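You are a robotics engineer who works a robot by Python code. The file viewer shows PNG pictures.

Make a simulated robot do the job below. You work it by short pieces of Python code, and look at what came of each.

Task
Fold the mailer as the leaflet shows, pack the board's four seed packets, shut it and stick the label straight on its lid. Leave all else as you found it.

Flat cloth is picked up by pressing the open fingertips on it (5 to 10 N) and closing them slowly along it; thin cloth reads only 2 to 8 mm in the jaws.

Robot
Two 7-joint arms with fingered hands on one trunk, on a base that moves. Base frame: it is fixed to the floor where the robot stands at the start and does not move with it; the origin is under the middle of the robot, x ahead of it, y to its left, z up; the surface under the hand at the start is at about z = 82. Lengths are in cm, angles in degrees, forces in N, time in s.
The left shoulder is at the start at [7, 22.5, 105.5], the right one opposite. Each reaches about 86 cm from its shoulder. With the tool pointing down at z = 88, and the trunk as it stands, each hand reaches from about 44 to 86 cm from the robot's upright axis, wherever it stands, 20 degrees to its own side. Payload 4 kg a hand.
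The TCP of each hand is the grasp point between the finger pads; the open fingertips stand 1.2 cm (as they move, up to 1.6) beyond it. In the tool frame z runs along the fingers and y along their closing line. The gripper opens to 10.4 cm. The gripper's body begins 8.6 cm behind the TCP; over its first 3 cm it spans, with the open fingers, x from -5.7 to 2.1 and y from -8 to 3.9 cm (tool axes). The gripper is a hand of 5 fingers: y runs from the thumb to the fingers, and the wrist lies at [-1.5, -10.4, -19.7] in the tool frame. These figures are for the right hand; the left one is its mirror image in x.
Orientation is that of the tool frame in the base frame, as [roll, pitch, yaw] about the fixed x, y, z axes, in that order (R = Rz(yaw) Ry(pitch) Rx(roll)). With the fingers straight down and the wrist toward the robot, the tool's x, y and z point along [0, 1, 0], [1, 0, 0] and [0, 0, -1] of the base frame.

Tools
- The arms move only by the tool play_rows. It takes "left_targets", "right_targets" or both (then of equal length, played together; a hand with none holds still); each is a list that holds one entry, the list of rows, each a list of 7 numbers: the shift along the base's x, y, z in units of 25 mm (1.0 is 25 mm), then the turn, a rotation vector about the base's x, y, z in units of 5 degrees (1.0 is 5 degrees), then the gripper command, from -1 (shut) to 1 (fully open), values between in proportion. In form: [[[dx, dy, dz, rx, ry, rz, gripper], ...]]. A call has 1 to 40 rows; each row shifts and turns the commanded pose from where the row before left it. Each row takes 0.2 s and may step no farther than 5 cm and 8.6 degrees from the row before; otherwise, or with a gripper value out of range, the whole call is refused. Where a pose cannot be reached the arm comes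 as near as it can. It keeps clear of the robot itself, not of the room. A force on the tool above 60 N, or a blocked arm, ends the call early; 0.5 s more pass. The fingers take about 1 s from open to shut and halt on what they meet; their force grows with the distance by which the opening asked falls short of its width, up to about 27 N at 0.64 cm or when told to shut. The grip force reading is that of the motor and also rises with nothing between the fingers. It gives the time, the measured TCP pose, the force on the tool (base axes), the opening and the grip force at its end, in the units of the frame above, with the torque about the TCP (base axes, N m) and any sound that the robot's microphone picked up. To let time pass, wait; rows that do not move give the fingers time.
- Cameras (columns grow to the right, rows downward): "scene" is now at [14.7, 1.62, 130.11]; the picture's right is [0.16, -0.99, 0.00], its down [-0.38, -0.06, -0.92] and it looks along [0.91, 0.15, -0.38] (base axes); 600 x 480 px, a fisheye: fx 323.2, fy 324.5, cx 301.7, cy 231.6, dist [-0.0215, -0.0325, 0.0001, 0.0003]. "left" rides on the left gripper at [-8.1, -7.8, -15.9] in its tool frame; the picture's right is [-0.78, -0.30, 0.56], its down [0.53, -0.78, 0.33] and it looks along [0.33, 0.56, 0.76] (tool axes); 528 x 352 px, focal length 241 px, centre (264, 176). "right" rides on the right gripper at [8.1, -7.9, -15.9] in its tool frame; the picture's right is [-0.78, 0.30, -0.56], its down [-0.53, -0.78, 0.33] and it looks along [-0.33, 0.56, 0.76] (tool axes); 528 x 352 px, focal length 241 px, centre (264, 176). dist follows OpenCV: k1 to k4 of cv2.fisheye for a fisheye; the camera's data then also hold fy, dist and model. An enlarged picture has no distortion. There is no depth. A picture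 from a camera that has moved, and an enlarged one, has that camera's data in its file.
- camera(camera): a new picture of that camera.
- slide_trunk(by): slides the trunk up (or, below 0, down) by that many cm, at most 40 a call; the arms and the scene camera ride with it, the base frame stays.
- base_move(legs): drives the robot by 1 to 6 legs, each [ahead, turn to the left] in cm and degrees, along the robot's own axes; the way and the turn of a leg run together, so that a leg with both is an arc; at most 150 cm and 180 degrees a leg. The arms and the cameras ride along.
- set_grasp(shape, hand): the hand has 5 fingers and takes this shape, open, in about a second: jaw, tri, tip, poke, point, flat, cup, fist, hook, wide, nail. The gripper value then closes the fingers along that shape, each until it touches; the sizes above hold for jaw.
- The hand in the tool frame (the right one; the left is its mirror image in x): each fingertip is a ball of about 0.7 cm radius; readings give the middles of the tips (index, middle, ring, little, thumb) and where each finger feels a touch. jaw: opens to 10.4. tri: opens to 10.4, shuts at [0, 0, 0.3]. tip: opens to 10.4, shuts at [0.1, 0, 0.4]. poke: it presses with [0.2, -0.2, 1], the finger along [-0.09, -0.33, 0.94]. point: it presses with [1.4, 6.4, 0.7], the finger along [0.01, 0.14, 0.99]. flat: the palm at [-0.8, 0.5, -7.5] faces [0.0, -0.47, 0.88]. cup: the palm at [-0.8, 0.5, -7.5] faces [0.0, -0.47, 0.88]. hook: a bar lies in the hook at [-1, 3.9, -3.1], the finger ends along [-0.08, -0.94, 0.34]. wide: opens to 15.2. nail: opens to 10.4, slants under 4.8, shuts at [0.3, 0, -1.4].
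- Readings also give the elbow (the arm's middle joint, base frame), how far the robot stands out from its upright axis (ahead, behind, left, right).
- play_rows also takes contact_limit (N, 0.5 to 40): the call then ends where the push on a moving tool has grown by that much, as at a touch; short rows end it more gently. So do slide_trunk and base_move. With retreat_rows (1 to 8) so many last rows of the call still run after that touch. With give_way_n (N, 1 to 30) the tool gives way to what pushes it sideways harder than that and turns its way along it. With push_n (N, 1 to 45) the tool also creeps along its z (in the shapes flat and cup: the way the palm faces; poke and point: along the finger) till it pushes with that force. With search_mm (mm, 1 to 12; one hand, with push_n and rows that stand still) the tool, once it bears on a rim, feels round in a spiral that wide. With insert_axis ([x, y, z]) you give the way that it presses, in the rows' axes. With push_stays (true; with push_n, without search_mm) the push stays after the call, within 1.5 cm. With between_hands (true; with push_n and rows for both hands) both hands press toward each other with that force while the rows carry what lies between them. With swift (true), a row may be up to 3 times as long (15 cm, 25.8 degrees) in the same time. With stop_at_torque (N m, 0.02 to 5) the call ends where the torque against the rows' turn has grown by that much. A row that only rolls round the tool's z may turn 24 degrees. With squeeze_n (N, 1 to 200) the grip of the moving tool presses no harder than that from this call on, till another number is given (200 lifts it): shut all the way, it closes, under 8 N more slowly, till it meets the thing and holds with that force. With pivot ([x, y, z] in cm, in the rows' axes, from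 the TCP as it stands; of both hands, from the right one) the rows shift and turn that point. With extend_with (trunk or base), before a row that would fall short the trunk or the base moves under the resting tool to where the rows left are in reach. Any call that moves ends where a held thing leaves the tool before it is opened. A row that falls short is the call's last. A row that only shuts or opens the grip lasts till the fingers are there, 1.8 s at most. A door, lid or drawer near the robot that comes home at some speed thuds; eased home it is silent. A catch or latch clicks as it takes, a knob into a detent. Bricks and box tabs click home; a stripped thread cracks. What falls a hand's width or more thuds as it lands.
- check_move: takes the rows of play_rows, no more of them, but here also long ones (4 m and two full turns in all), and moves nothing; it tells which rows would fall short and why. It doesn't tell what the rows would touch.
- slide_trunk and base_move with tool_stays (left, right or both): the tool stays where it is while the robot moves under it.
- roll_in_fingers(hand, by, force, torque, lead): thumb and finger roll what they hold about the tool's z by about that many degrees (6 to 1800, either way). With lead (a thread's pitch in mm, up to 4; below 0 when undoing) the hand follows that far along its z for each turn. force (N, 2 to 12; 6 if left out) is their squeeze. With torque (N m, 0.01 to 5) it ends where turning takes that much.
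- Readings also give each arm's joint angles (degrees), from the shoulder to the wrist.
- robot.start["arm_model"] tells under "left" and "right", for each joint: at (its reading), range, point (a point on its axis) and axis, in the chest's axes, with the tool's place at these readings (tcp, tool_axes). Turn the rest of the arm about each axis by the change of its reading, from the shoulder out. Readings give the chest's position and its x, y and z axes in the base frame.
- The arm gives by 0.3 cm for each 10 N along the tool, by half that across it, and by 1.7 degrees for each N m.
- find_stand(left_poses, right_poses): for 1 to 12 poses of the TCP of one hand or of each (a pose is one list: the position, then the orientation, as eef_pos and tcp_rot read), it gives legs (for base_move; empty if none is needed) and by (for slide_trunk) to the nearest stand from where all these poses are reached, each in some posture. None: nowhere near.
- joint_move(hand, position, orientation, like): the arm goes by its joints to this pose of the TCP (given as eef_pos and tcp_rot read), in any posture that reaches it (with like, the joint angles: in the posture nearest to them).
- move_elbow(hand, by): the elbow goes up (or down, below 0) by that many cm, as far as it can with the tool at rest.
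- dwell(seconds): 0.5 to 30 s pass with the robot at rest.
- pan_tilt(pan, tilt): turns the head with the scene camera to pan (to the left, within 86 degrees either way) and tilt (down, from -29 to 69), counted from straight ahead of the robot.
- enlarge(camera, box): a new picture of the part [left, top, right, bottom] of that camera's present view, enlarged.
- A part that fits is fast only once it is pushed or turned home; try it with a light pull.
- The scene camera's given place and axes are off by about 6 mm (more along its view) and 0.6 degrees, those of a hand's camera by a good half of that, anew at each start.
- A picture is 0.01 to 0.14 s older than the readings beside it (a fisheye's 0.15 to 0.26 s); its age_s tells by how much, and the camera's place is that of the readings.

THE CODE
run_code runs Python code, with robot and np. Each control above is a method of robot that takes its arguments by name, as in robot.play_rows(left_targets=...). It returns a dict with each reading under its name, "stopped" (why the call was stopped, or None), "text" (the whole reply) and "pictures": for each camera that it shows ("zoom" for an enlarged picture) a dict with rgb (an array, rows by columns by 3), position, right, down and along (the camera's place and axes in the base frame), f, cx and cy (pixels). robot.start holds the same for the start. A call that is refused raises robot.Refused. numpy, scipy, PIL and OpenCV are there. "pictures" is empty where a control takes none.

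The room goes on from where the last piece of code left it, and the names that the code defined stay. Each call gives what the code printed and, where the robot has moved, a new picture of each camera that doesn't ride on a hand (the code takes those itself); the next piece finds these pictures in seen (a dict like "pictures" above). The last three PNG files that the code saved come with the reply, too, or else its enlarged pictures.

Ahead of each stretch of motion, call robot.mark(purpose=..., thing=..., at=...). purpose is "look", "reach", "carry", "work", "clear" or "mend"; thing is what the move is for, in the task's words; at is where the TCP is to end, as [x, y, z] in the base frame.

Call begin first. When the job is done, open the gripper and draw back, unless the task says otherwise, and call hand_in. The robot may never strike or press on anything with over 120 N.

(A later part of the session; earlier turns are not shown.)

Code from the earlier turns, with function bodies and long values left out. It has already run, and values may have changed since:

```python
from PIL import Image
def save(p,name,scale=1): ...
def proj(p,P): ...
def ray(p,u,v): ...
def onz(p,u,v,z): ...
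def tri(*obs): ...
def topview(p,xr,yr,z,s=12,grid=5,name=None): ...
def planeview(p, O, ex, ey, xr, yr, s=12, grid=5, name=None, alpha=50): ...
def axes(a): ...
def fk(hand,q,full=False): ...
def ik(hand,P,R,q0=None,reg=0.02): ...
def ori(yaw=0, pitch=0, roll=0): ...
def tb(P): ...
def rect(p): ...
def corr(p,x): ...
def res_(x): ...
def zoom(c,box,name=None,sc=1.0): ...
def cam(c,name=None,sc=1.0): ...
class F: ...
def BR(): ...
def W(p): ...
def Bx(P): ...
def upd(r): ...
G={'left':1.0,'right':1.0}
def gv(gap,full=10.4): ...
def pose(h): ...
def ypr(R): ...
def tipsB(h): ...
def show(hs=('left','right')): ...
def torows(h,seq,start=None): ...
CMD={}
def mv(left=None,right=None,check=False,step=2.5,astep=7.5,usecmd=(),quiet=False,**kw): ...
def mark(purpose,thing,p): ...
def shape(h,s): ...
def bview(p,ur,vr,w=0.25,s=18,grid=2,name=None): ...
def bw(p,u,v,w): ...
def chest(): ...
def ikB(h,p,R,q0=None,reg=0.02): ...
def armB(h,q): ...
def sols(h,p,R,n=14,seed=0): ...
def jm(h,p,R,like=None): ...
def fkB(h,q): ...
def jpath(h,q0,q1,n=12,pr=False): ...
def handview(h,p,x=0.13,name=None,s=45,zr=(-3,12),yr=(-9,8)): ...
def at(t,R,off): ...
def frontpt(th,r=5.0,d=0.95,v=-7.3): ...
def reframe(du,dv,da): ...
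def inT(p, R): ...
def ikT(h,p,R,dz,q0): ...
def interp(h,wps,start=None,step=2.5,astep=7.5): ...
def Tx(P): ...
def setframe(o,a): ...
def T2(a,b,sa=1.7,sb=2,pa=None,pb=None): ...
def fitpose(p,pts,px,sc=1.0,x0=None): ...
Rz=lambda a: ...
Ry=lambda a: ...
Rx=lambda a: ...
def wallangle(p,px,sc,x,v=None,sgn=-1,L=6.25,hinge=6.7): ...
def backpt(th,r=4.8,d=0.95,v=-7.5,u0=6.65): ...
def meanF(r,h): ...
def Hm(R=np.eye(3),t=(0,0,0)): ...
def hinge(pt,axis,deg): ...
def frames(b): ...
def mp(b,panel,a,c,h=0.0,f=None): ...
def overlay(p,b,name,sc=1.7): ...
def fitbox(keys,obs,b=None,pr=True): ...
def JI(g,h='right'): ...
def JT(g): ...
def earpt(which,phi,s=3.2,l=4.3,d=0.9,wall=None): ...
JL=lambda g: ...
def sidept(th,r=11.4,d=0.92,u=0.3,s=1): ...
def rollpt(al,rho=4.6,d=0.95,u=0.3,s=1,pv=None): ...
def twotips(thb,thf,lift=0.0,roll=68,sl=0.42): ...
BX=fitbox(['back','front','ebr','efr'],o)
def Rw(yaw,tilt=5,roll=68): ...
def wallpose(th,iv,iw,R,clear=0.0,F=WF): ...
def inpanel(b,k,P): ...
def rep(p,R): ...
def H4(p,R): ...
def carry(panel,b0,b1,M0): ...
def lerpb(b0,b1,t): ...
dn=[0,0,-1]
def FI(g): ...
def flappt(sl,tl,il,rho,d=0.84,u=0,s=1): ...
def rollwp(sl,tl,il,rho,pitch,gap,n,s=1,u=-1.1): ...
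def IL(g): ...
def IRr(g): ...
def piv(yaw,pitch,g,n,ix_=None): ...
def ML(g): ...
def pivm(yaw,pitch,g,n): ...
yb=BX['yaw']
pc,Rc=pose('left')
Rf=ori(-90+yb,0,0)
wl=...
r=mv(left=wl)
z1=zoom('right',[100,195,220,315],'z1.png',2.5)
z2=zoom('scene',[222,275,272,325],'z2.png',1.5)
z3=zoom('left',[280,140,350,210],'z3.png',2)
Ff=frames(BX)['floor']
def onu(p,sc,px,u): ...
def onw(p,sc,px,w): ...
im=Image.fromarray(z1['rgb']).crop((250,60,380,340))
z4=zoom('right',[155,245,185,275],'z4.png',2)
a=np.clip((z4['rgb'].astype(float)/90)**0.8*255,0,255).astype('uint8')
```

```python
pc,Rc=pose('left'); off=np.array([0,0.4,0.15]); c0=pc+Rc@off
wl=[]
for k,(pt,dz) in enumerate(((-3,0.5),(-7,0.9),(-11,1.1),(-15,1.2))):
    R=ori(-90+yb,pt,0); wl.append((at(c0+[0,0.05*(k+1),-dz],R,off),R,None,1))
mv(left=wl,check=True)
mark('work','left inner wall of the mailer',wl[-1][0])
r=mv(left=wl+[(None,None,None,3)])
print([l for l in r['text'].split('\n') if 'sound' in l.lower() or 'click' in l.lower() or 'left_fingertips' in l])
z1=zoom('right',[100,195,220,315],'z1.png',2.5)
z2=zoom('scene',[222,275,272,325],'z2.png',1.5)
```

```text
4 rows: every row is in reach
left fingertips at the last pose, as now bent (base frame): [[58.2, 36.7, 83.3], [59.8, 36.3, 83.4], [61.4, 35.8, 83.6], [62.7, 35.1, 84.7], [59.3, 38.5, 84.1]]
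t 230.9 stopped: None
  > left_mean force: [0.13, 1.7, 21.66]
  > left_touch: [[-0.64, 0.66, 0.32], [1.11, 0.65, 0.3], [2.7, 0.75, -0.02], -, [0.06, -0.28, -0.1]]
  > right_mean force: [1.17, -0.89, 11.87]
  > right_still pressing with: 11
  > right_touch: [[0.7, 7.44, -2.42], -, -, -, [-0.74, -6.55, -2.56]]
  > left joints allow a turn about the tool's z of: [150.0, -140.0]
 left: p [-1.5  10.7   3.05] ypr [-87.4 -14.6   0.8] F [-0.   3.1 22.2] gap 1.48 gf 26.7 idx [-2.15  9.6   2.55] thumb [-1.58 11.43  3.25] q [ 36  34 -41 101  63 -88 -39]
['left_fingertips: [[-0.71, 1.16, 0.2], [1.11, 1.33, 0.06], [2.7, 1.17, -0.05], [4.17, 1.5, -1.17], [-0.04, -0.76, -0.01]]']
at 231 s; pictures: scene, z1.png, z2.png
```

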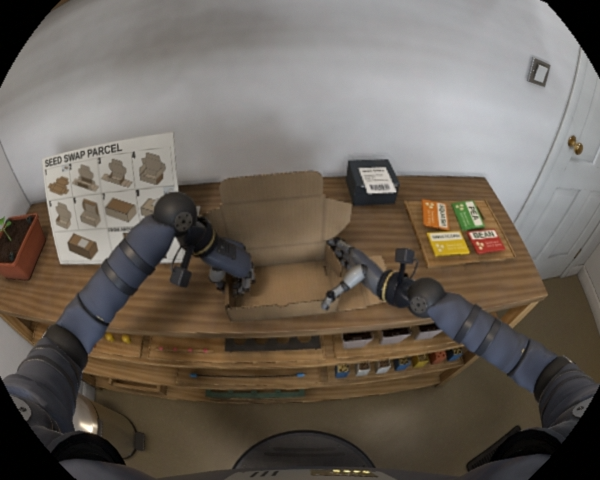

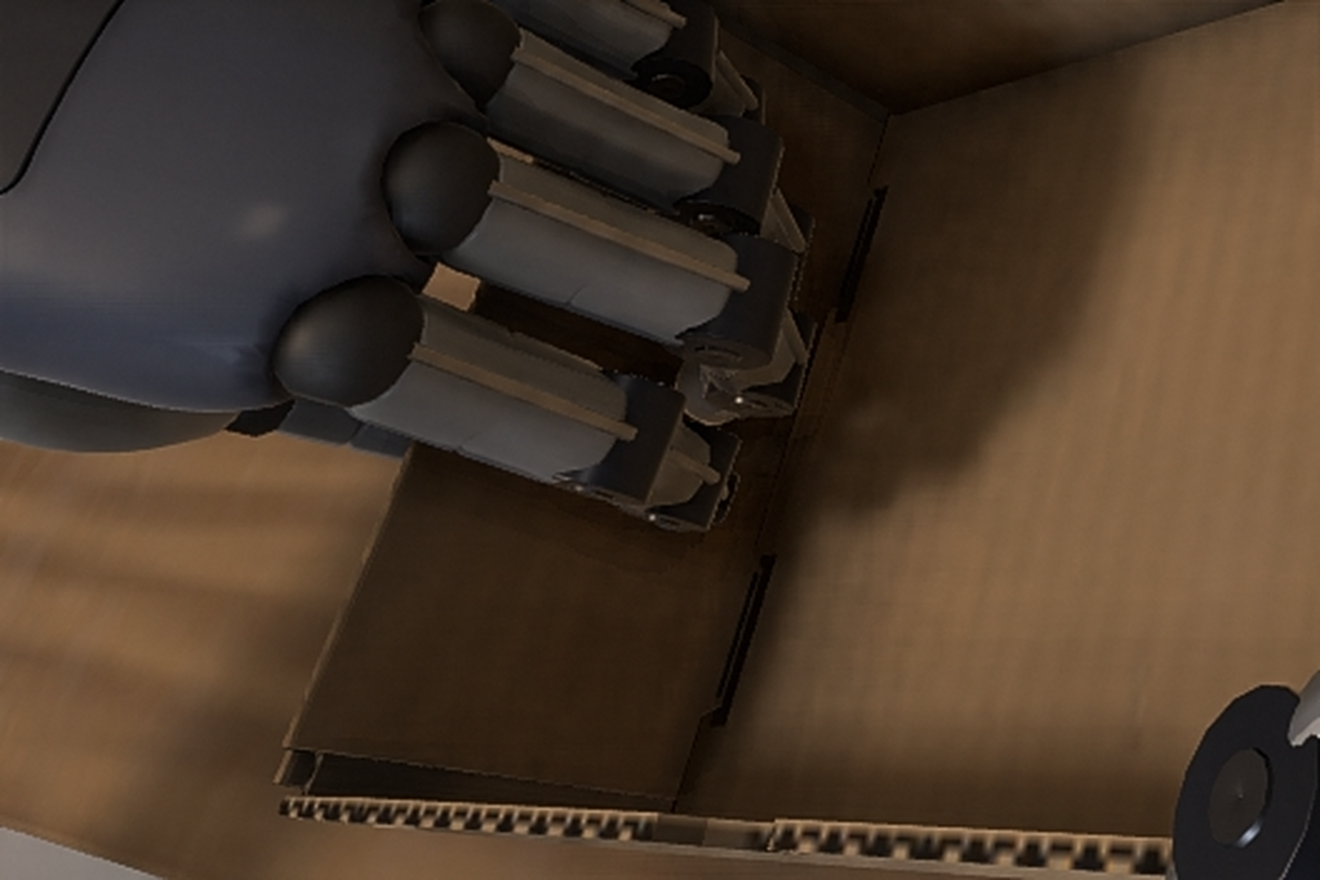

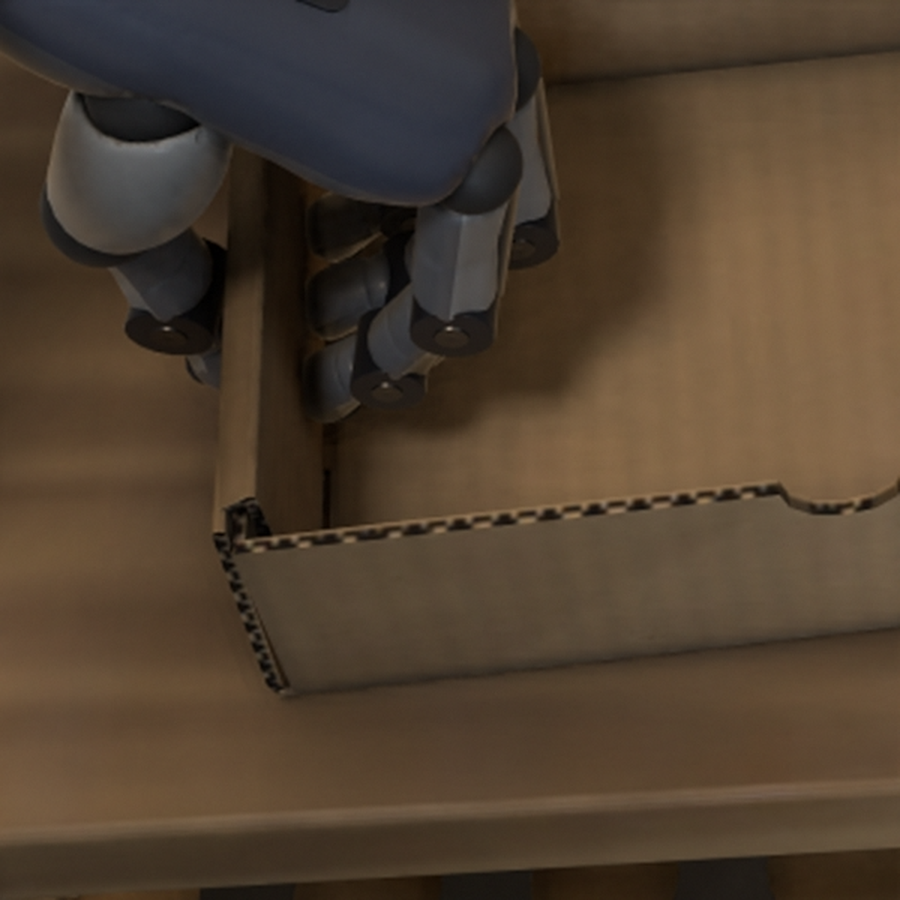

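```python
pc,Rc=CMD['left']; off=np.array([0,0.2,0.1]); c0=pc+Rc@off
wl=[]
for k,(pt,dz) in enumerate(((-18,0.25),(-21,0.5),(-24,0.7))):
    R=ori(-90+yb,pt,0); wl.append((at(c0+[0,0,-dz],R,off),R,None,1))
mv(left=wl,check=True,usecmd=('left',))
mark('work','left inner wall of the mailer',wl[-1][0]+[0,0,1.7])
r=mv(left=wl+[(None,None,None,3)],usecmd=('left',))
print([l for l in r['text'].split('\n') if 'sound' in l.lower() or 'click' in l.lower() or 'left_fingertips' in l])
z1=zoom('right',[100,195,220,315],'z1.png',2.5)
z2=zoom('scene',[222,275,272,325],'z2.png',1.5)
```

```text
3 rows: every row is in reach
left fingertips at the last pose, as now bent (base frame): [[58.1, 37.2, 82.7], [59.8, 36.6, 82.7], [61.3, 36.1, 82.9], [62.6, 35.0, 83.8], [59.2, 38.6, 83.6]]
t 232.6 stopped: None
  > left_mean force: [-2.05, 2.89, 30.43]
  > left_touch: [[-0.58, 0.61, 0.34], [1.42, 0.6, 0.67], [2.71, 0.46, 0.09], -, [0.04, -0.51, -0.07]]
  > right_mean force: [3.05, -2.03, 9.93]
  > right_still pressing with: 11
  > right_touch: [[0.71, 7.5, -2.51], -, -, -, [-0.58, -6.39, -2.47]]
  > left joints allow a turn about the tool's z of: [150.0, -140.0]
 left: p [-1.52 10.53  2.64] ypr [-87.4 -23.    0.7] F [-2.8  2.2 30.1] gap 1.62 gf 26.9 idx [-1.92  9.71  2.23] thumb [-1.62 11.49  3.03] q [ 39  31 -46  99  57 -93 -35]
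['left_fingertips: [[-0.44, 0.89, 0.06], [1.11, 1.1, 0.13], [2.67, 0.99, -0.15], [4.17, 1.5, -1.17], [-0.05, -1.04, 0.02]]']
at 233 s; pictures: scene, z1.png, z2.png
```

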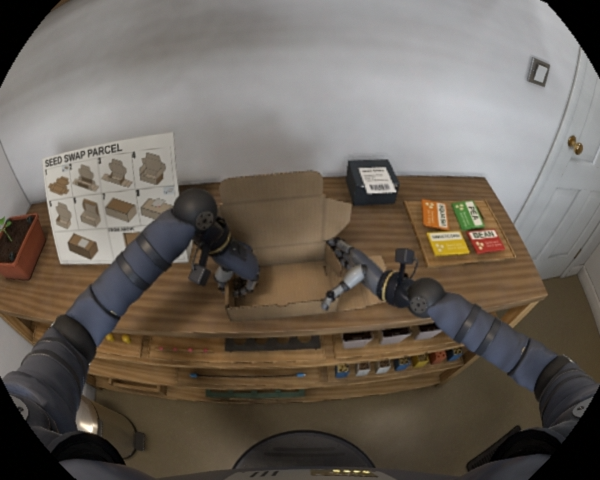

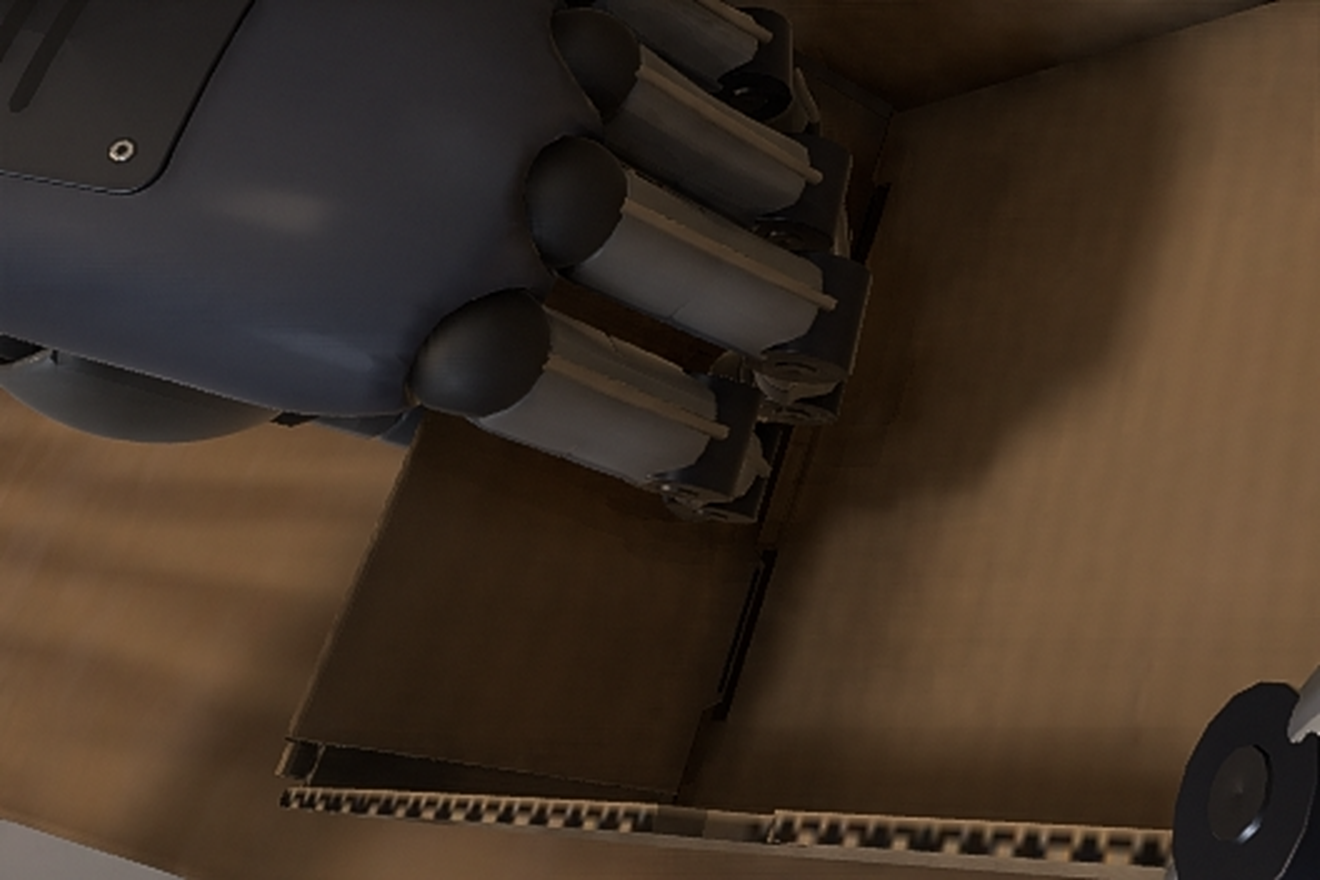

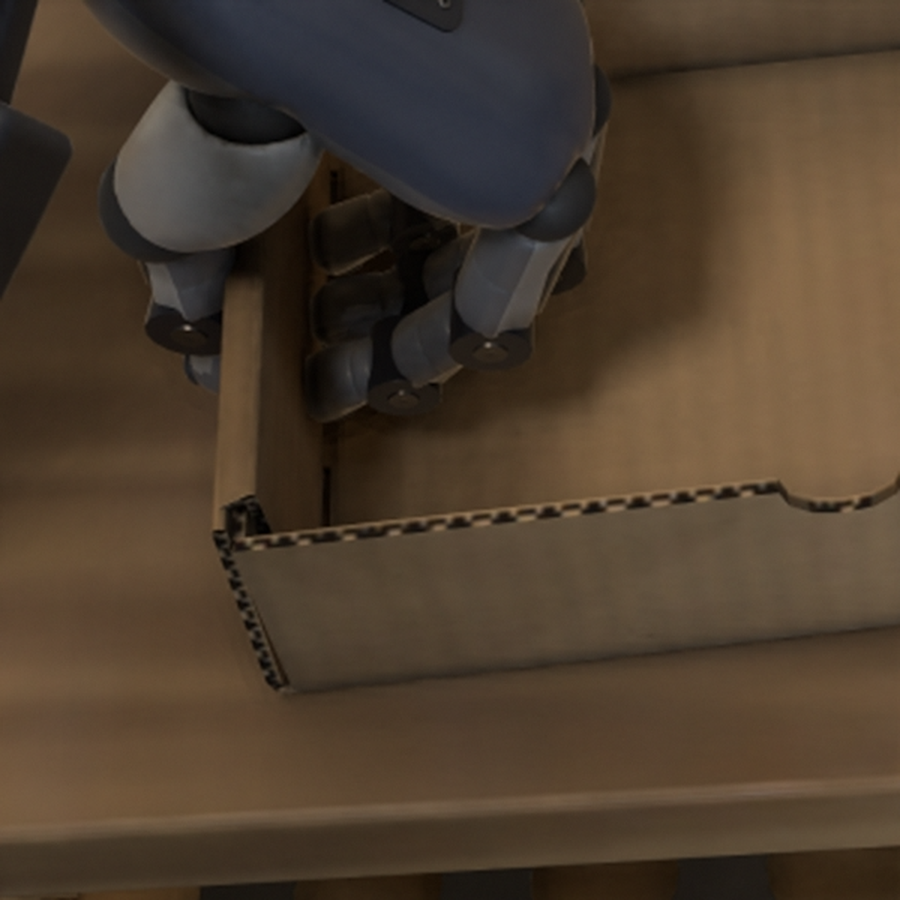

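```python
PK=np.array([0.2,-0.2,1.0])-0.7*np.array([-0.09,-0.33,0.94])
top=mp(BX,'floor',-5.15,10.1,6.9-0.14+0.7); print(top)
pr0,Rr0=pose('right')
for yw,pt in ((25,58),(35,55),(15,55)):
    Rk=ori(yw,pt,0); pk=at(top+[0,0,1.2],Rk,PK)
    w=[(pr0+[0.3,-0.5,3.0],None,None,2),((-8,-8,13),Rw(0,0,45),None),(pk+[-4,-3,2],Rk,None),(pk,Rk,None),(pk-[0,0,2.5],Rk,None)]
    print(yw,pt); mv(right=w,check=True)
```

```text
[-5.67339028 10.17341785  7.6       ]
25 58
20 rows: every row is in reach
right fingertips at the last pose, as now bent (base frame): [[57.7, 39.4, 95.6], [58.1, 37.7, 95.6], [58.1, 36.0, 95.9], [56.3, 34.0, 96.3], [49.1, 37.4, 81.6]]
35 55
19 rows: right hand would fall short: row 18 (row 18: the arm would meet the other arm; short by 0.4 cm and 0.0 degrees; another posture of the arm reaches the last pose; with extend_with the robot looks for a place from which the rows are in reach)
right fingertips at the last pose, as now bent (base frame): [[58.0, 40.0, 95.4], [58.6, 38.4, 95.3], [58.9, 36.7, 95.6], [57.5, 34.5, 96.2], [49.2, 36.3, 81.8]]
15 55
19 rows: every row is in reach
right fingertips at the last pose, as now bent (base frame): [[58.3, 38.9, 95.4], [58.4, 37.2, 95.3], [58.1, 35.5, 95.6], [56.0, 33.9, 96.2], [48.7, 38.5, 81.8]]
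at 233 s; pictures: scene
```

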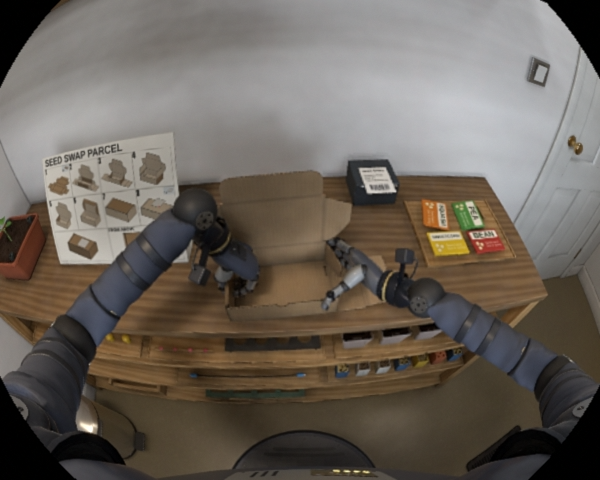

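```python
Rk=ori(18,55,0); pk=at(top+[0,0,1.3],Rk,PK)
mark('reach','top of the left side wall',pk)
mv(right=[(pr0+[0.2,-0.6,1.3],Rw(-6,-8,72),1.0,2),(pr0+[0.4,-6.8,2.6],Rw(-3,-6,68),1.0,3)],quiet=True)
shape('right','poke'); G['right']=1.0
show(['left','right'])
pp,R=pose('right'); print(np.round((tipsB('right')-pp)@R,2))
r=mv(right=[((-5,-11,12),Rw(0,0,45),None,4),(pk+[-3.5,-5,3],ori(18,48,10),None,7),(pk,Rk,None,3),(None,None,None,1)])
z2=zoom('scene',[200,250,320,350],'z2.png',1.5); pl=cam('left','l.png',2); pr=cam('right','r.png',2)
```

```text
t 235.7 stopped: None
  > left_touch: [[-0.6, 0.65, 0.47], [1.38, 0.69, 0.76], [2.7, 0.46, 0.07], -, [0.02, -0.55, -0.06]]
 left: p [-1.51 10.53  2.63] ypr [-87.5 -23.    0.7] F [-2.8  2.8 29.5] gap 1.62 gf 27.1 idx [-1.91  9.71  2.22] thumb [-1.61 11.49  3.02] q [ 39  31 -46  99  57 -93 -35]
 right: p [ -0.08 -13.92   7.44] ypr [-16.3 -14.3  67.4] F [ 0.  -0.4  0.4] gap 0.0 gf 0.0 idx [  0.57 -13.49   7.3 ] thumb [  0.04 -17.21   9.84] q [ 28  50 -54 101  99 -17  31]
[[ 0.1   0.63  0.46]
 [-0.86 -0.33 -4.24]
 [-2.55 -0.7  -5.22]
 [-3.91 -0.83 -5.53]
 [ 1.02  0.06 -3.94]]
t 239.6 stopped: None
  > left_touch: [[-0.6, 0.54, 0.45], [1.39, 0.83, 0.71], [2.74, 0.47, 0.0], -, [-0.04, -0.58, -0.07]]
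  > right joints allow a turn about the tool's z of: [40.0, -140.0]
 right: p [-5.44  9.82  9.09] ypr [18.  55.1 -0.1] F [ 0.7 -0.8 -0.8] gap 0.0 gf 0.0 idx [-5.21 10.12  8.96] thumb [-9.04  9.27 11.16] q [ 17   9 -75 105 -67 -55  80]
at 240 s; pictures: scene, z2.png, l.png, r.png
```

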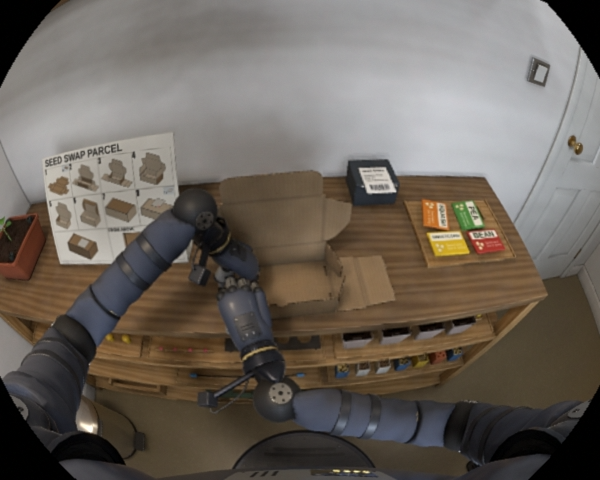

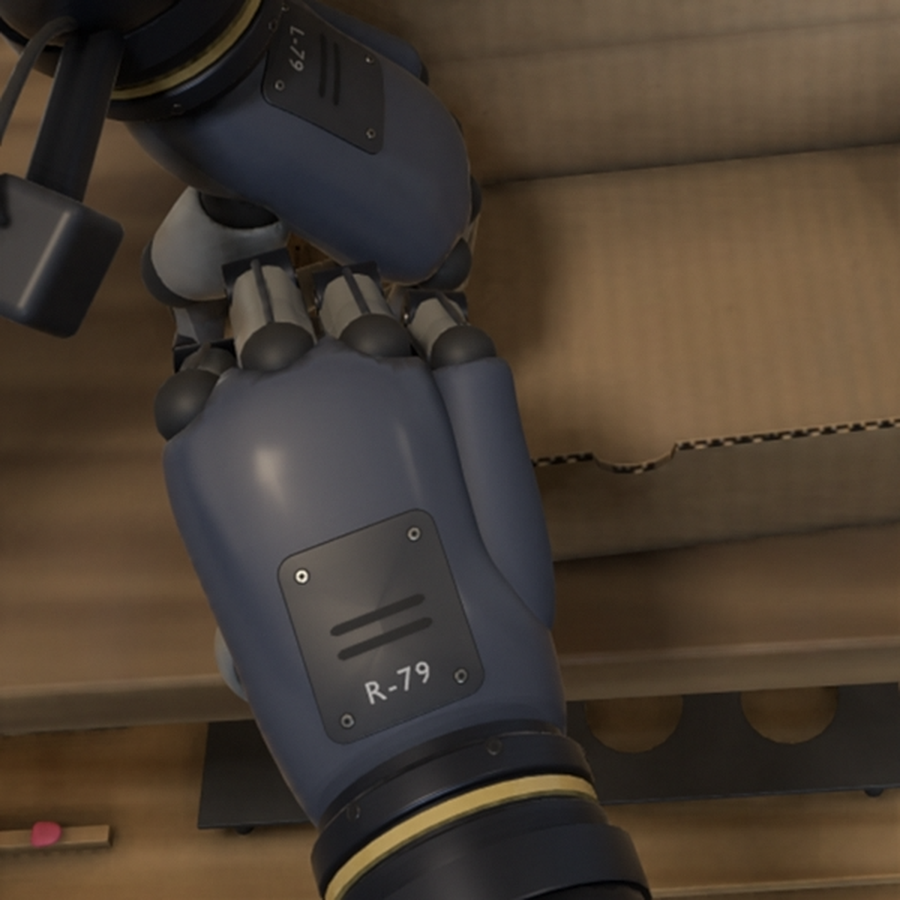

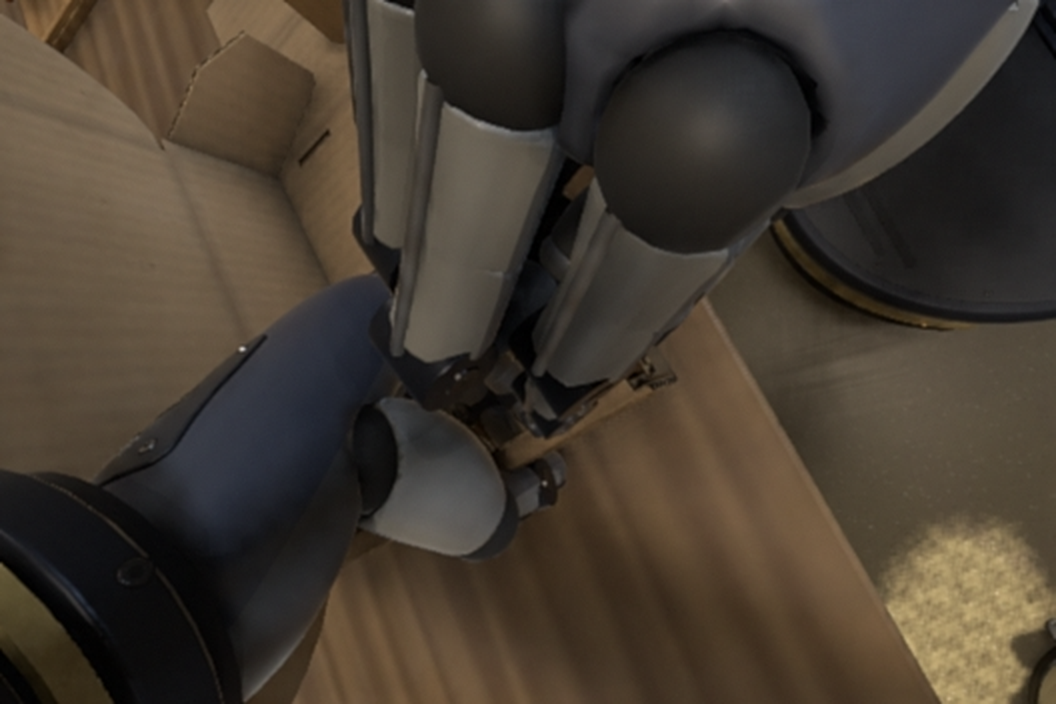

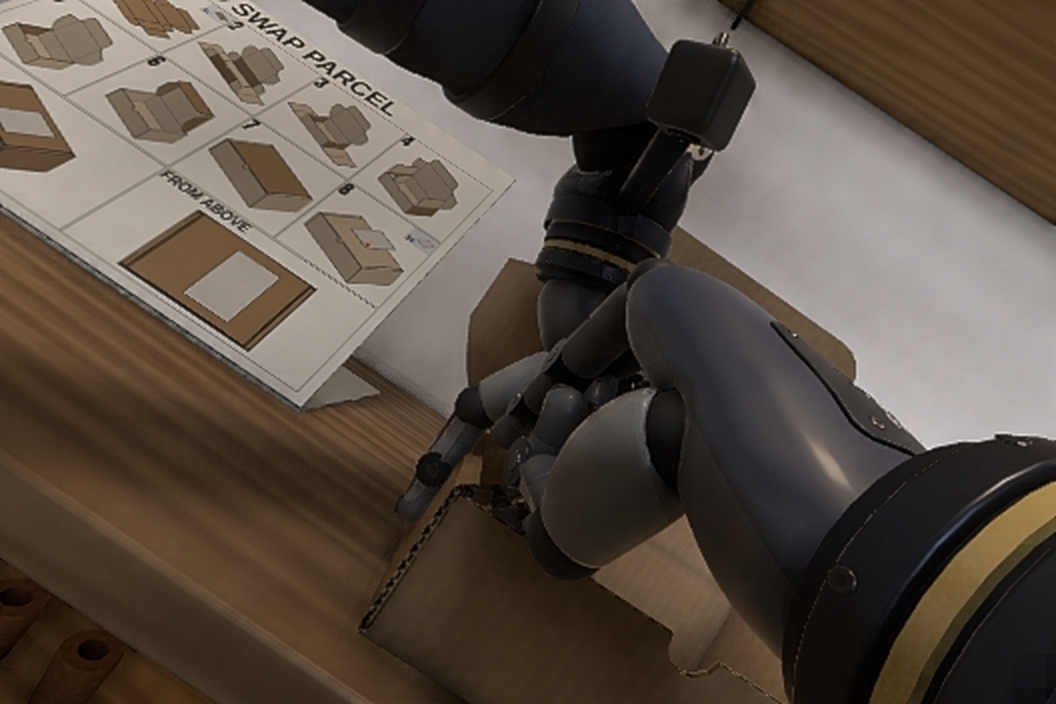

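```python
pp,R=pose('right')
mark('work','top of the left side wall',pp+[-0.3,0,-1.7])
mv(right=[(pp+[-0.3,0.02,-1.0],None,None,2)],quiet=True)
r=mv(right=[(None,None,None,7)],push_n=25,insert_axis=dn,usecmd=('right',))
print([l for l in r['text'].split('\n') if 'sound' in l.lower() or 'click' in l.lower() or 'fingertips' in l])
show(['left'])
pl=cam('left','l.png',2); pr=cam('right','r.png',2)
```

```text
t 242.4 stopped: None
  > left_mean force: [-0.09, 3.44, 27.85]
  > left_touch: [[-0.45, 0.59, 0.29], [1.32, 0.78, 0.78], [2.75, 0.63, 0.21], -, [0.05, -1.75, -2.69]]
  > right_mean force: [-4.92, -4.06, 10.96]
  > right_touch: [[0.17, 1.42, 1.0], -, -, -, -]
  > right joints allow a turn about the tool's z of: [40.0, -140.0]
 right: p [-5.85  9.43  6.11] ypr [17.6 56.4  0.3] F [ -4.3 -10.8  18.3] gap 0.0 gf 0.0 idx [-4.64  9.84  6.82] thumb [-9.48  8.87  8.11] q [ 16  10 -77  99 -74 -54  89]
['left_fingertips: [[-0.44, 0.89, 0.06], [1.08, 1.29, 0.18], [2.78, 1.07, -0.11], [4.17, 1.5, -1.17], [-0.05, -1.04, 0.02]]', 'right_fingertips: [[0.03, 1.3, 0.67], [-1.0, -0.31, -4.68], [-2.58, -0.72, -5.48], [-3.63, -0.85, -6.2], [0.58, -0.35, -4.13]]']
t 242.4 stopped: None
  > left_mean force: [-0.09, 3.44, 27.85]
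  > left_touch: [[-0.45, 0.59, 0.29], [1.32, 0.78, 0.78], [2.75, 0.63, 0.21], -, [0.05, -1.75, -2.69]]
  > right_mean force: [-4.92, -4.06, 10.96]
  > right_touch: [[0.17, 1.42, 1.0], -, -, -, -]
  > right joints allow a turn about the tool's z of: [40.0, -140.0]
 left: p [-1.49 10.66  2.55] ypr [-87.4 -23.1   0.9] F [-1.4  4.5 25.3] gap 1.61 gf 27.4 idx [-1.89  9.85  2.14] thumb [-1.59 11.62  2.94] q [ 39  31 -46  99  57 -93 -36]
at 242 s; pictures: scene, l.png, r.png
```

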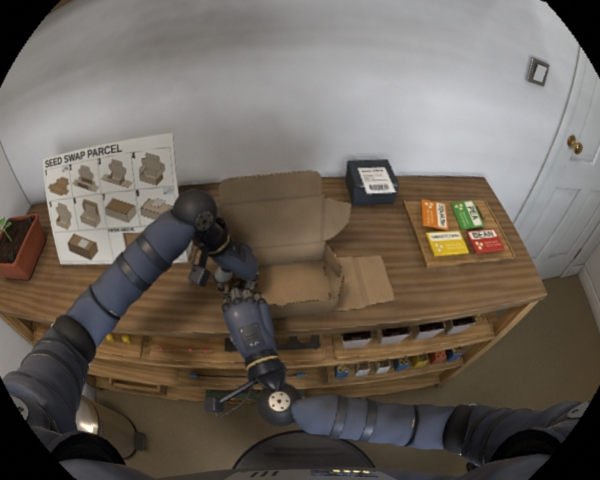

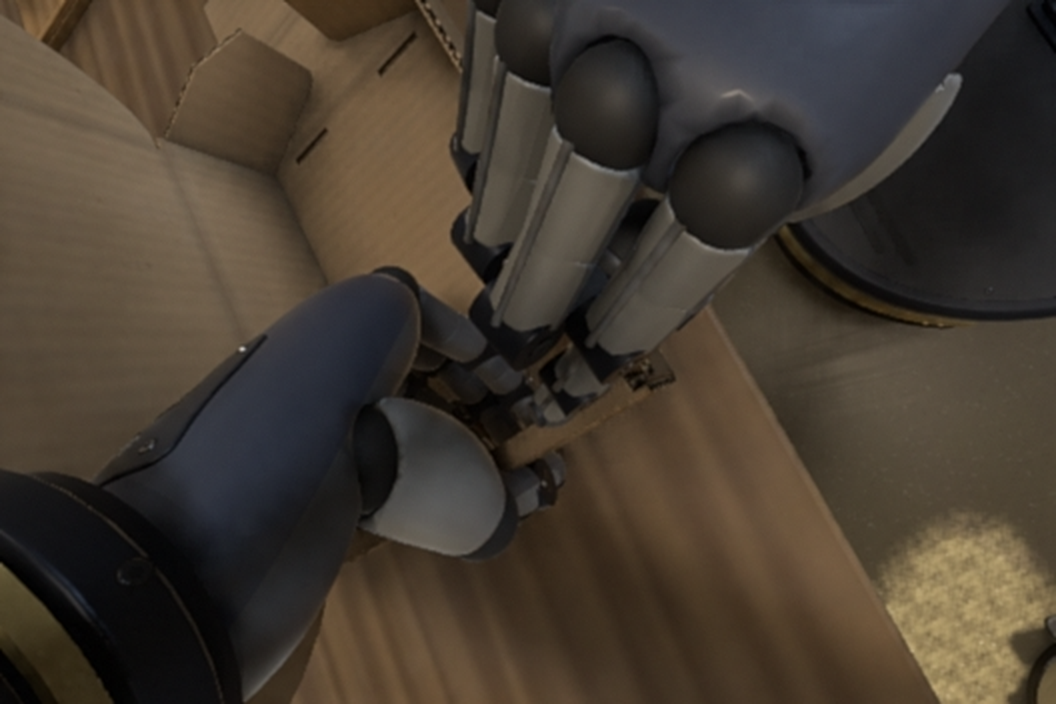

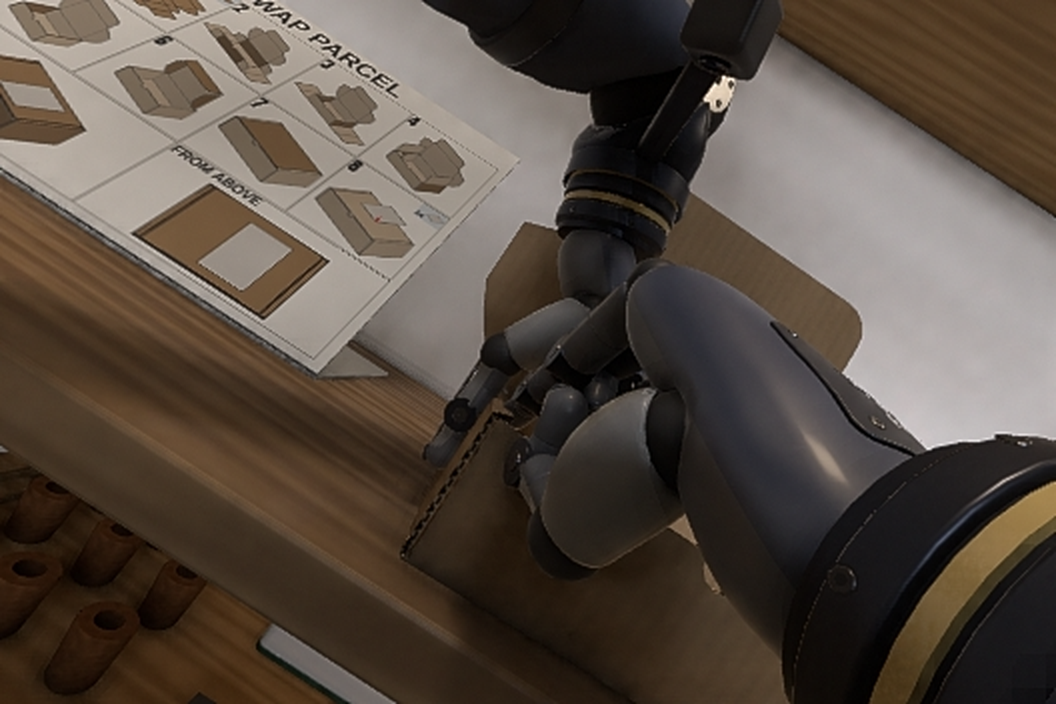

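```python
pp,R=pose('right'); Rk=ori(18,46,0); PKc=np.array([0.1,0.45,0.35])
top=mp(BX,'floor',-5.3,10.5,6.9-0.14+0.7)+[0,0.1,0]
wr=[(pp+[0,0,3.3],None,None,2),(at(top+[0,0,1.3+1.2],Rk,PKc),Rk,None,2)]
pc,Rc=pose('left'); off=np.array([0,0,0.1]); c0=pc+Rc@off; Rl=ori(-90+yb,-10,0)
dz=CMD['left'][0][2]-pc[2]; print('left cmd offset',CMD['left'][0]-pc)
mv(left=[(at(c0,Rl,off),Rl,None,4)],right=wr,check=True)
```

```text
left cmd offset [-0.03882042  0.25526213 -1.02444187]
4 rows: every row is in reach
left fingertips at the last pose, as now bent (base frame): [[58.4, 37.2, 83.1], [59.8, 36.5, 82.9], [61.4, 36.2, 83.2], [62.7, 35.2, 84.2], [59.3, 38.9, 83.5]]
right fingertips at the last pose, as now bent (base frame): [[55.8, 39.3, 91.3], [50.9, 38.2, 94.0], [50.2, 36.6, 94.3], [49.7, 35.4, 94.8], [51.4, 39.7, 93.6]]
at 242 s; pictures: scene
```

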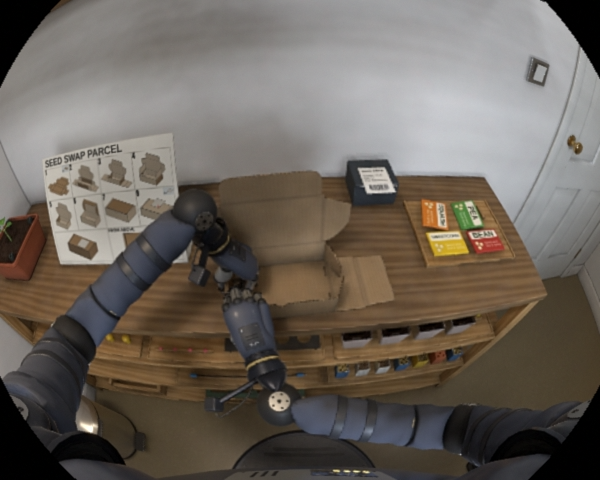

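```python
CMD['right']=(np.array([CMD['right'][0][0],CMD['right'][0][1],5.25]),CMD['right'][1])
top=mp(BX,'floor',-5.3,10.5,6.9-0.14+0.7)+[0,0.1,0]
wr=[(CMD['right'][0]+[0,0,3.3],None,None,2),(at(top+[0,0,0.9],Rk,PKc),Rk,None,2)]
mark('mend','top of the left side wall',wr[-1][0])
mv(right=wr,usecmd=('right',))
r=mv(left=[(at(c0+[0,0.1,-0.3],Rc,off),Rc,None,2),(at(c0+[0,0.1,-0.15],Rl,off),Rl,None,3),(None,None,None,2)],usecmd=('left',),squeeze_n=9)
print(np.round(tipsB('right')[0],2))
z3=zoom('left',[240,150,360,250],'z3.png',2); z1=zoom('right',[180,170,300,290],'z1.png',2)
```

```text
t 243.8 stopped: None
  > left_touch: [[-0.43, 0.63, 0.29], [1.47, 0.81, 0.65], [2.72, 0.58, 0.1], -, [0.12, -0.66, -0.13]]
  > right joints allow a turn about the tool's z of: [30.0, -130.0]
 right: p [-6.17 10.38  8.3 ] ypr [17.8 45.8  0.1] F [0.2 0.9 0.1] gap 0.0 gf 0.1 idx [-6.17 10.79  8.08] thumb [-9.4   9.95 10.93] q [ 16   7 -73 108 -53 -58  67]
t 245.3 stopped: None
  > left_mean force: [-1.75, 0.89, 4.98]
  > left_touch: [[-0.64, 0.59, 0.34], -, [2.74, 0.64, 0.1], -, [-0.13, -0.42, 0.1]]
  > right_mean force: [0.13, 0.47, 0.58]
  > left joints allow a turn about the tool's z of: [150.0, -60.0]
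 left: p [-1.25 10.68  2.4 ] ypr [-87.4 -10.5   0.3] F [-2.5  0.6  4.9] gap 1.58 gf 9.6 idx [-1.81  9.64  2.03] thumb [-1.4  11.58  2.39] q [ 33  35 -39 100  66 -84 -42]
[-5.83 10.56  7.67]
at 245 s; pictures: scene, z3.png, z1.png
```

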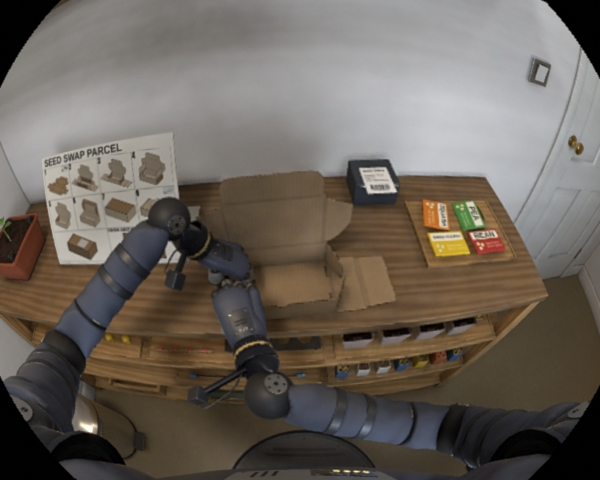

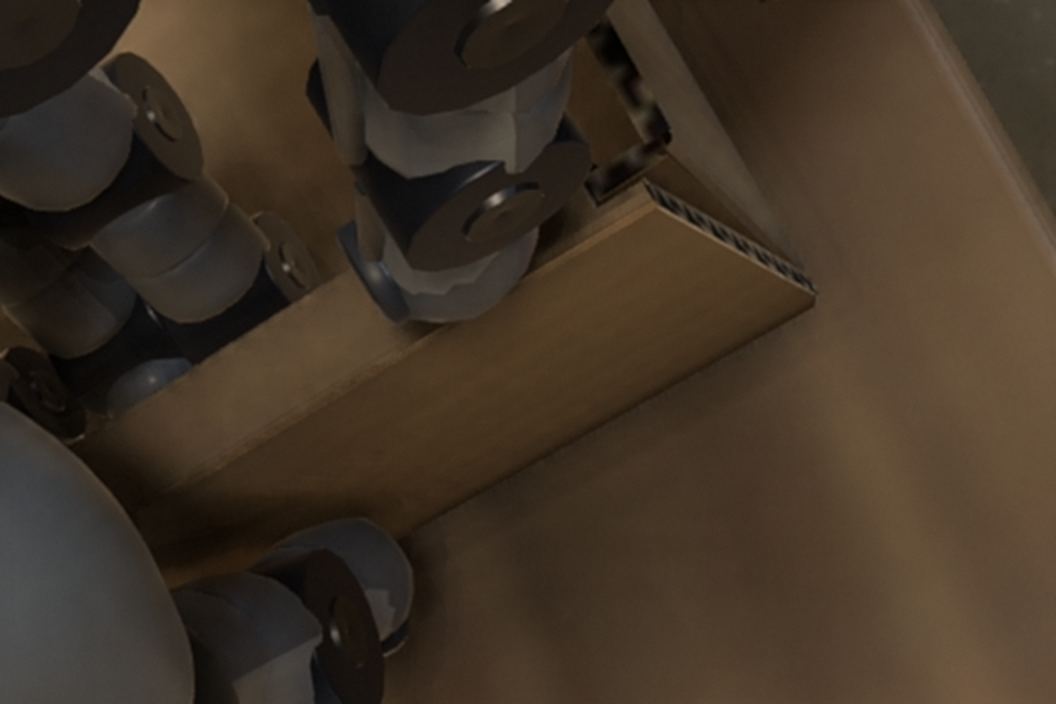

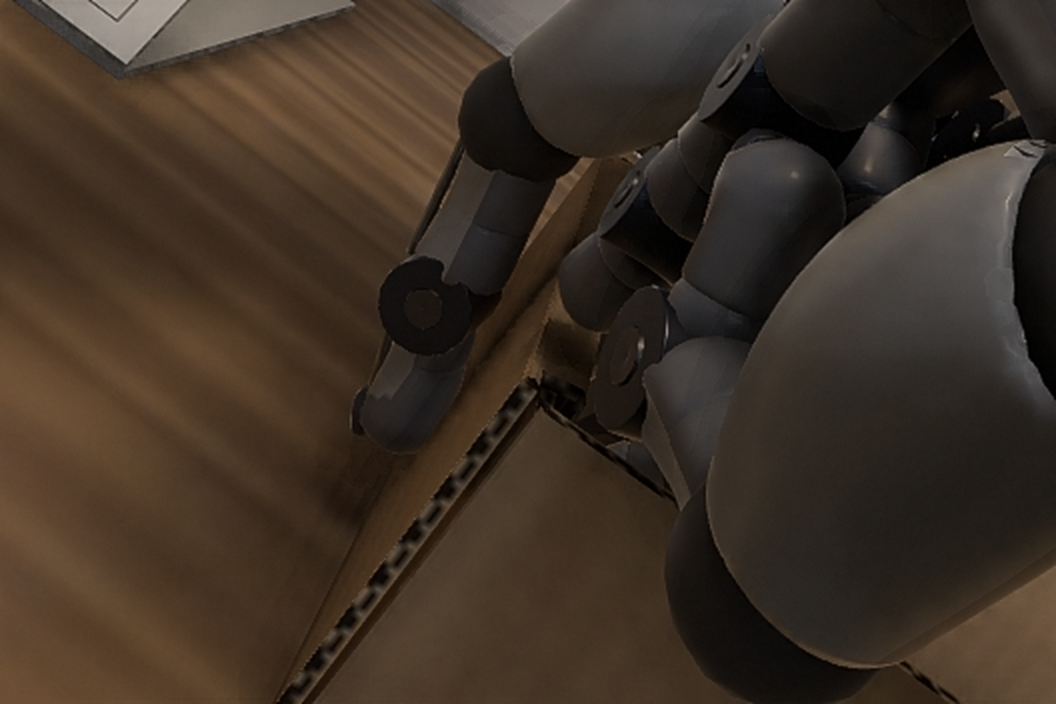

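```python
mark('work','top of the left side wall',pose('right')[0]-[0,0,1.3])
r=mv(right=[(None,None,None,10)],push_n=28,insert_axis=dn,usecmd=('right',))
print([l for l in r['text'].split('\n') if not l.startswith(('left_joint','right_joint','chest','head','robot','trunk','stands','left_elbow','right_elbow'))])
z3=zoom('left',[240,150,360,250],'z3.png',2); z1=zoom('right',[180,150,300,270],'z1.png',2)
```

```text
t 247.8 stopped: None
  > left_mean force: [0.42, -0.78, 3.41]
  > left_touch: [[-0.64, 0.57, 0.46], -, [2.74, 0.73, 0.12], -, [-0.01, -0.4, 0.09]]
  > right_mean force: [-4.24, 3.05, 16.36]
  > right_touch: [[-0.21, 1.31, 1.05], -, -, -, -]
  > right joints allow a turn about the tool's z of: [30.0, -130.0]
 right: p [-6.63 10.67  6.09] ypr [18.2 47.9  0.4] F [-8.  -0.3 27.7] gap 0.0 gf 0.0 idx [-5.47 11.24  6.55] thumb [-9.94 10.18  8.6 ] q [ 14   7 -74 104 -60 -55  74]
['t: 247.8', 'left_eef_pos: [59.08, 37.68, 84.39]', 'left_tcp_rot: [-169.5, -0.4, -14.1]', 'left_ft_force: [2.9, -0.6, 4.2]', 'left_mean force: [0.42, -0.78, 3.41]', 'left_torque: [0.0, 0.0, -0.01]', 'left_finger_gap: 1.4', 'left_grip_force: 8.8', 'left_shape: jaw', 'left_fingertips: [[-0.62, 1.12, 0.35], [1.11, 1.32, 0.24], [2.67, 1.16, -0.04], [4.27, 1.34, -1.17], [0.04, -0.84, 0.22]]', 'left_touch: [[-0.64, 0.57, 0.46], -, [2.74, 0.73, 0.12], -, [-0.01, -0.4, 0.09]]', 'right_eef_pos: [54.06, 39.16, 88.09]', 'right_tcp_rot: [132.1, -0.4, 91.4]', 'right_ft_force: [-7.8, 2.0, 27.7]', 'right_mean force: [-4.24, 3.05, 16.36]', 'right_torque: [-0.05, -0.54, -0.08]', 'right_finger_gap: 0.0', 'right_grip_force: 0.0', 'right_shape: poke', 'right_fingertips: [[0.18, 1.2, 0.64], [-1.0, -0.31, -4.68], [-2.58, -0.72, -5.48], [-3.63, -0.85, -6.2], [0.58, -0.35, -4.13]]', 'right_touch: [[-0.21, 1.31, 1.05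], -, -, -, -]', "right joints allow a turn about the tool's z of: [30.0, -130.0]"]
at 248 s; pictures: scene, z3.png, z1.png
```

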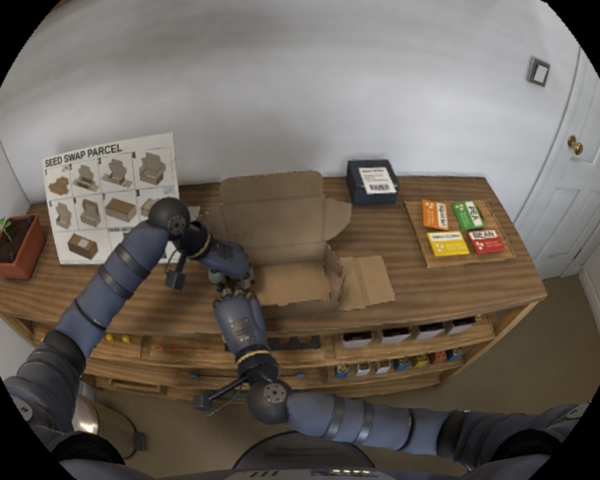

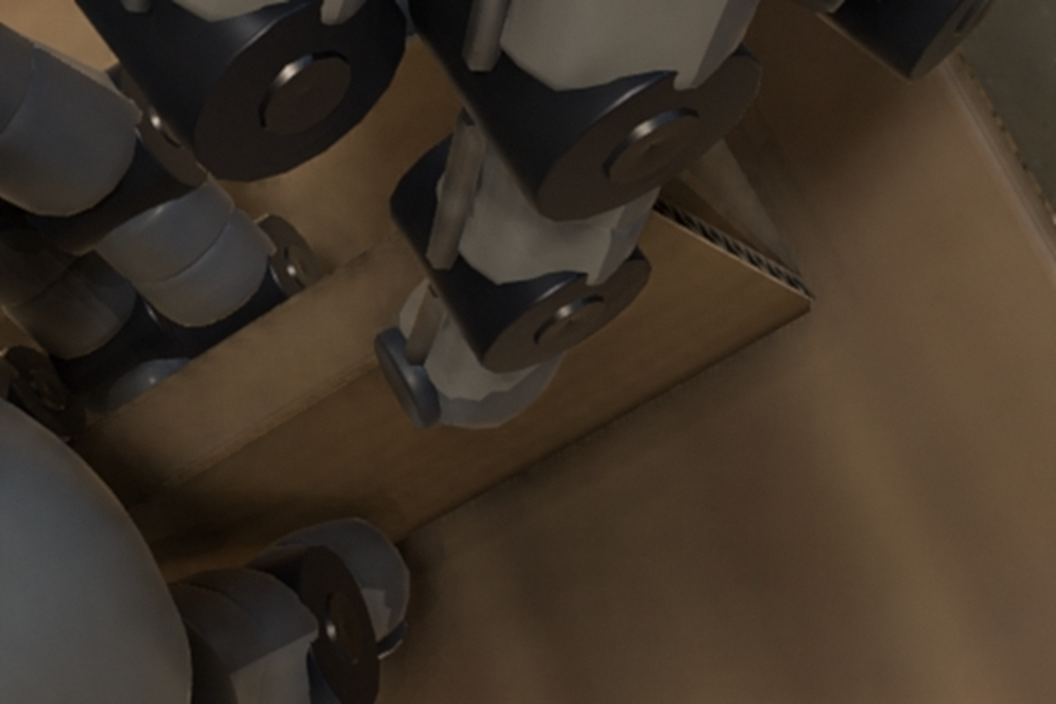

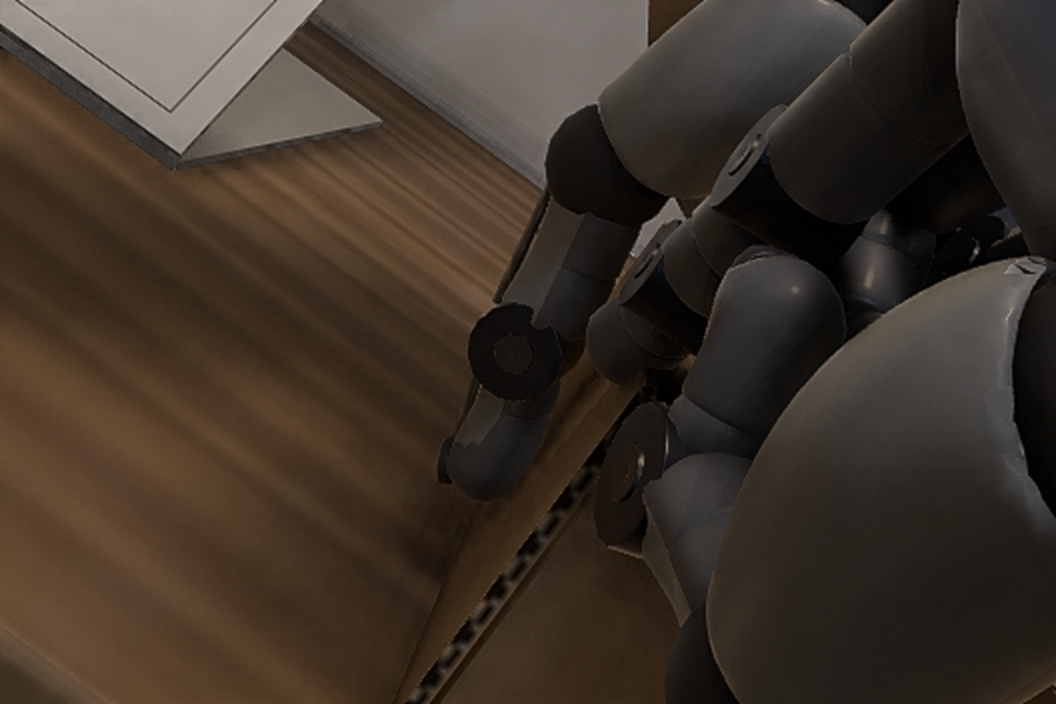

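```python
PK=np.array([0.25,0.02,0.35])
CMD['right']=(np.array([CMD['right'][0][0],CMD['right'][0][1],6.09-1.2]),CMD['right'][1])
tp=np.array([-5.45,10.36,7.5])
for yw,rl in ((-22,38),(-15,35),(-28,40),(-10,30)):
    Rk=ori(yw,21,rl)
    w=[(CMD['right'][0]+[0,0,4],None,None,2),(at(tp+[0,0,1.5],Rk,PK),Rk,None),(at(tp+[0,0,-1.8],Rk,PK),Rk,None)]
    print(yw,rl); mv(right=w,check=True,usecmd=('right',))
```

```text
-22 38
12 rows: every row is in reach
right fingertips at the last pose, as now bent (base frame): [[55.9, 37.7, 87.4], [51.1, 37.0, 90.2], [49.6, 36.0, 89.7], [48.5, 35.2, 89.5], [52.3, 37.9, 90.7]]
-15 35
11 rows: every row is in reach
right fingertips at the last pose, as now bent (base frame): [[56.0, 37.8, 87.4], [51.4, 36.6, 90.4], [50.0, 35.4, 90.0], [49.0, 34.5, 89.8], [52.5, 37.7, 90.8]]
-28 40
12 rows: every row is in reach
right fingertips at the last pose, as now bent (base frame): [[55.9, 37.6, 87.3], [50.9, 37.3, 90.0], [49.4, 36.5, 89.5], [48.2, 35.8, 89.2], [52.2, 38.1, 90.6]]
-10 30
10 rows: every row is in reach
right fingertips at the last pose, as now bent (base frame): [[56.1, 37.9, 87.4], [51.7, 36.5, 90.6], [50.4, 35.3, 90.4], [49.5, 34.2, 90.3], [52.7, 37.8, 90.9]]
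at 248 s; pictures: scene
```

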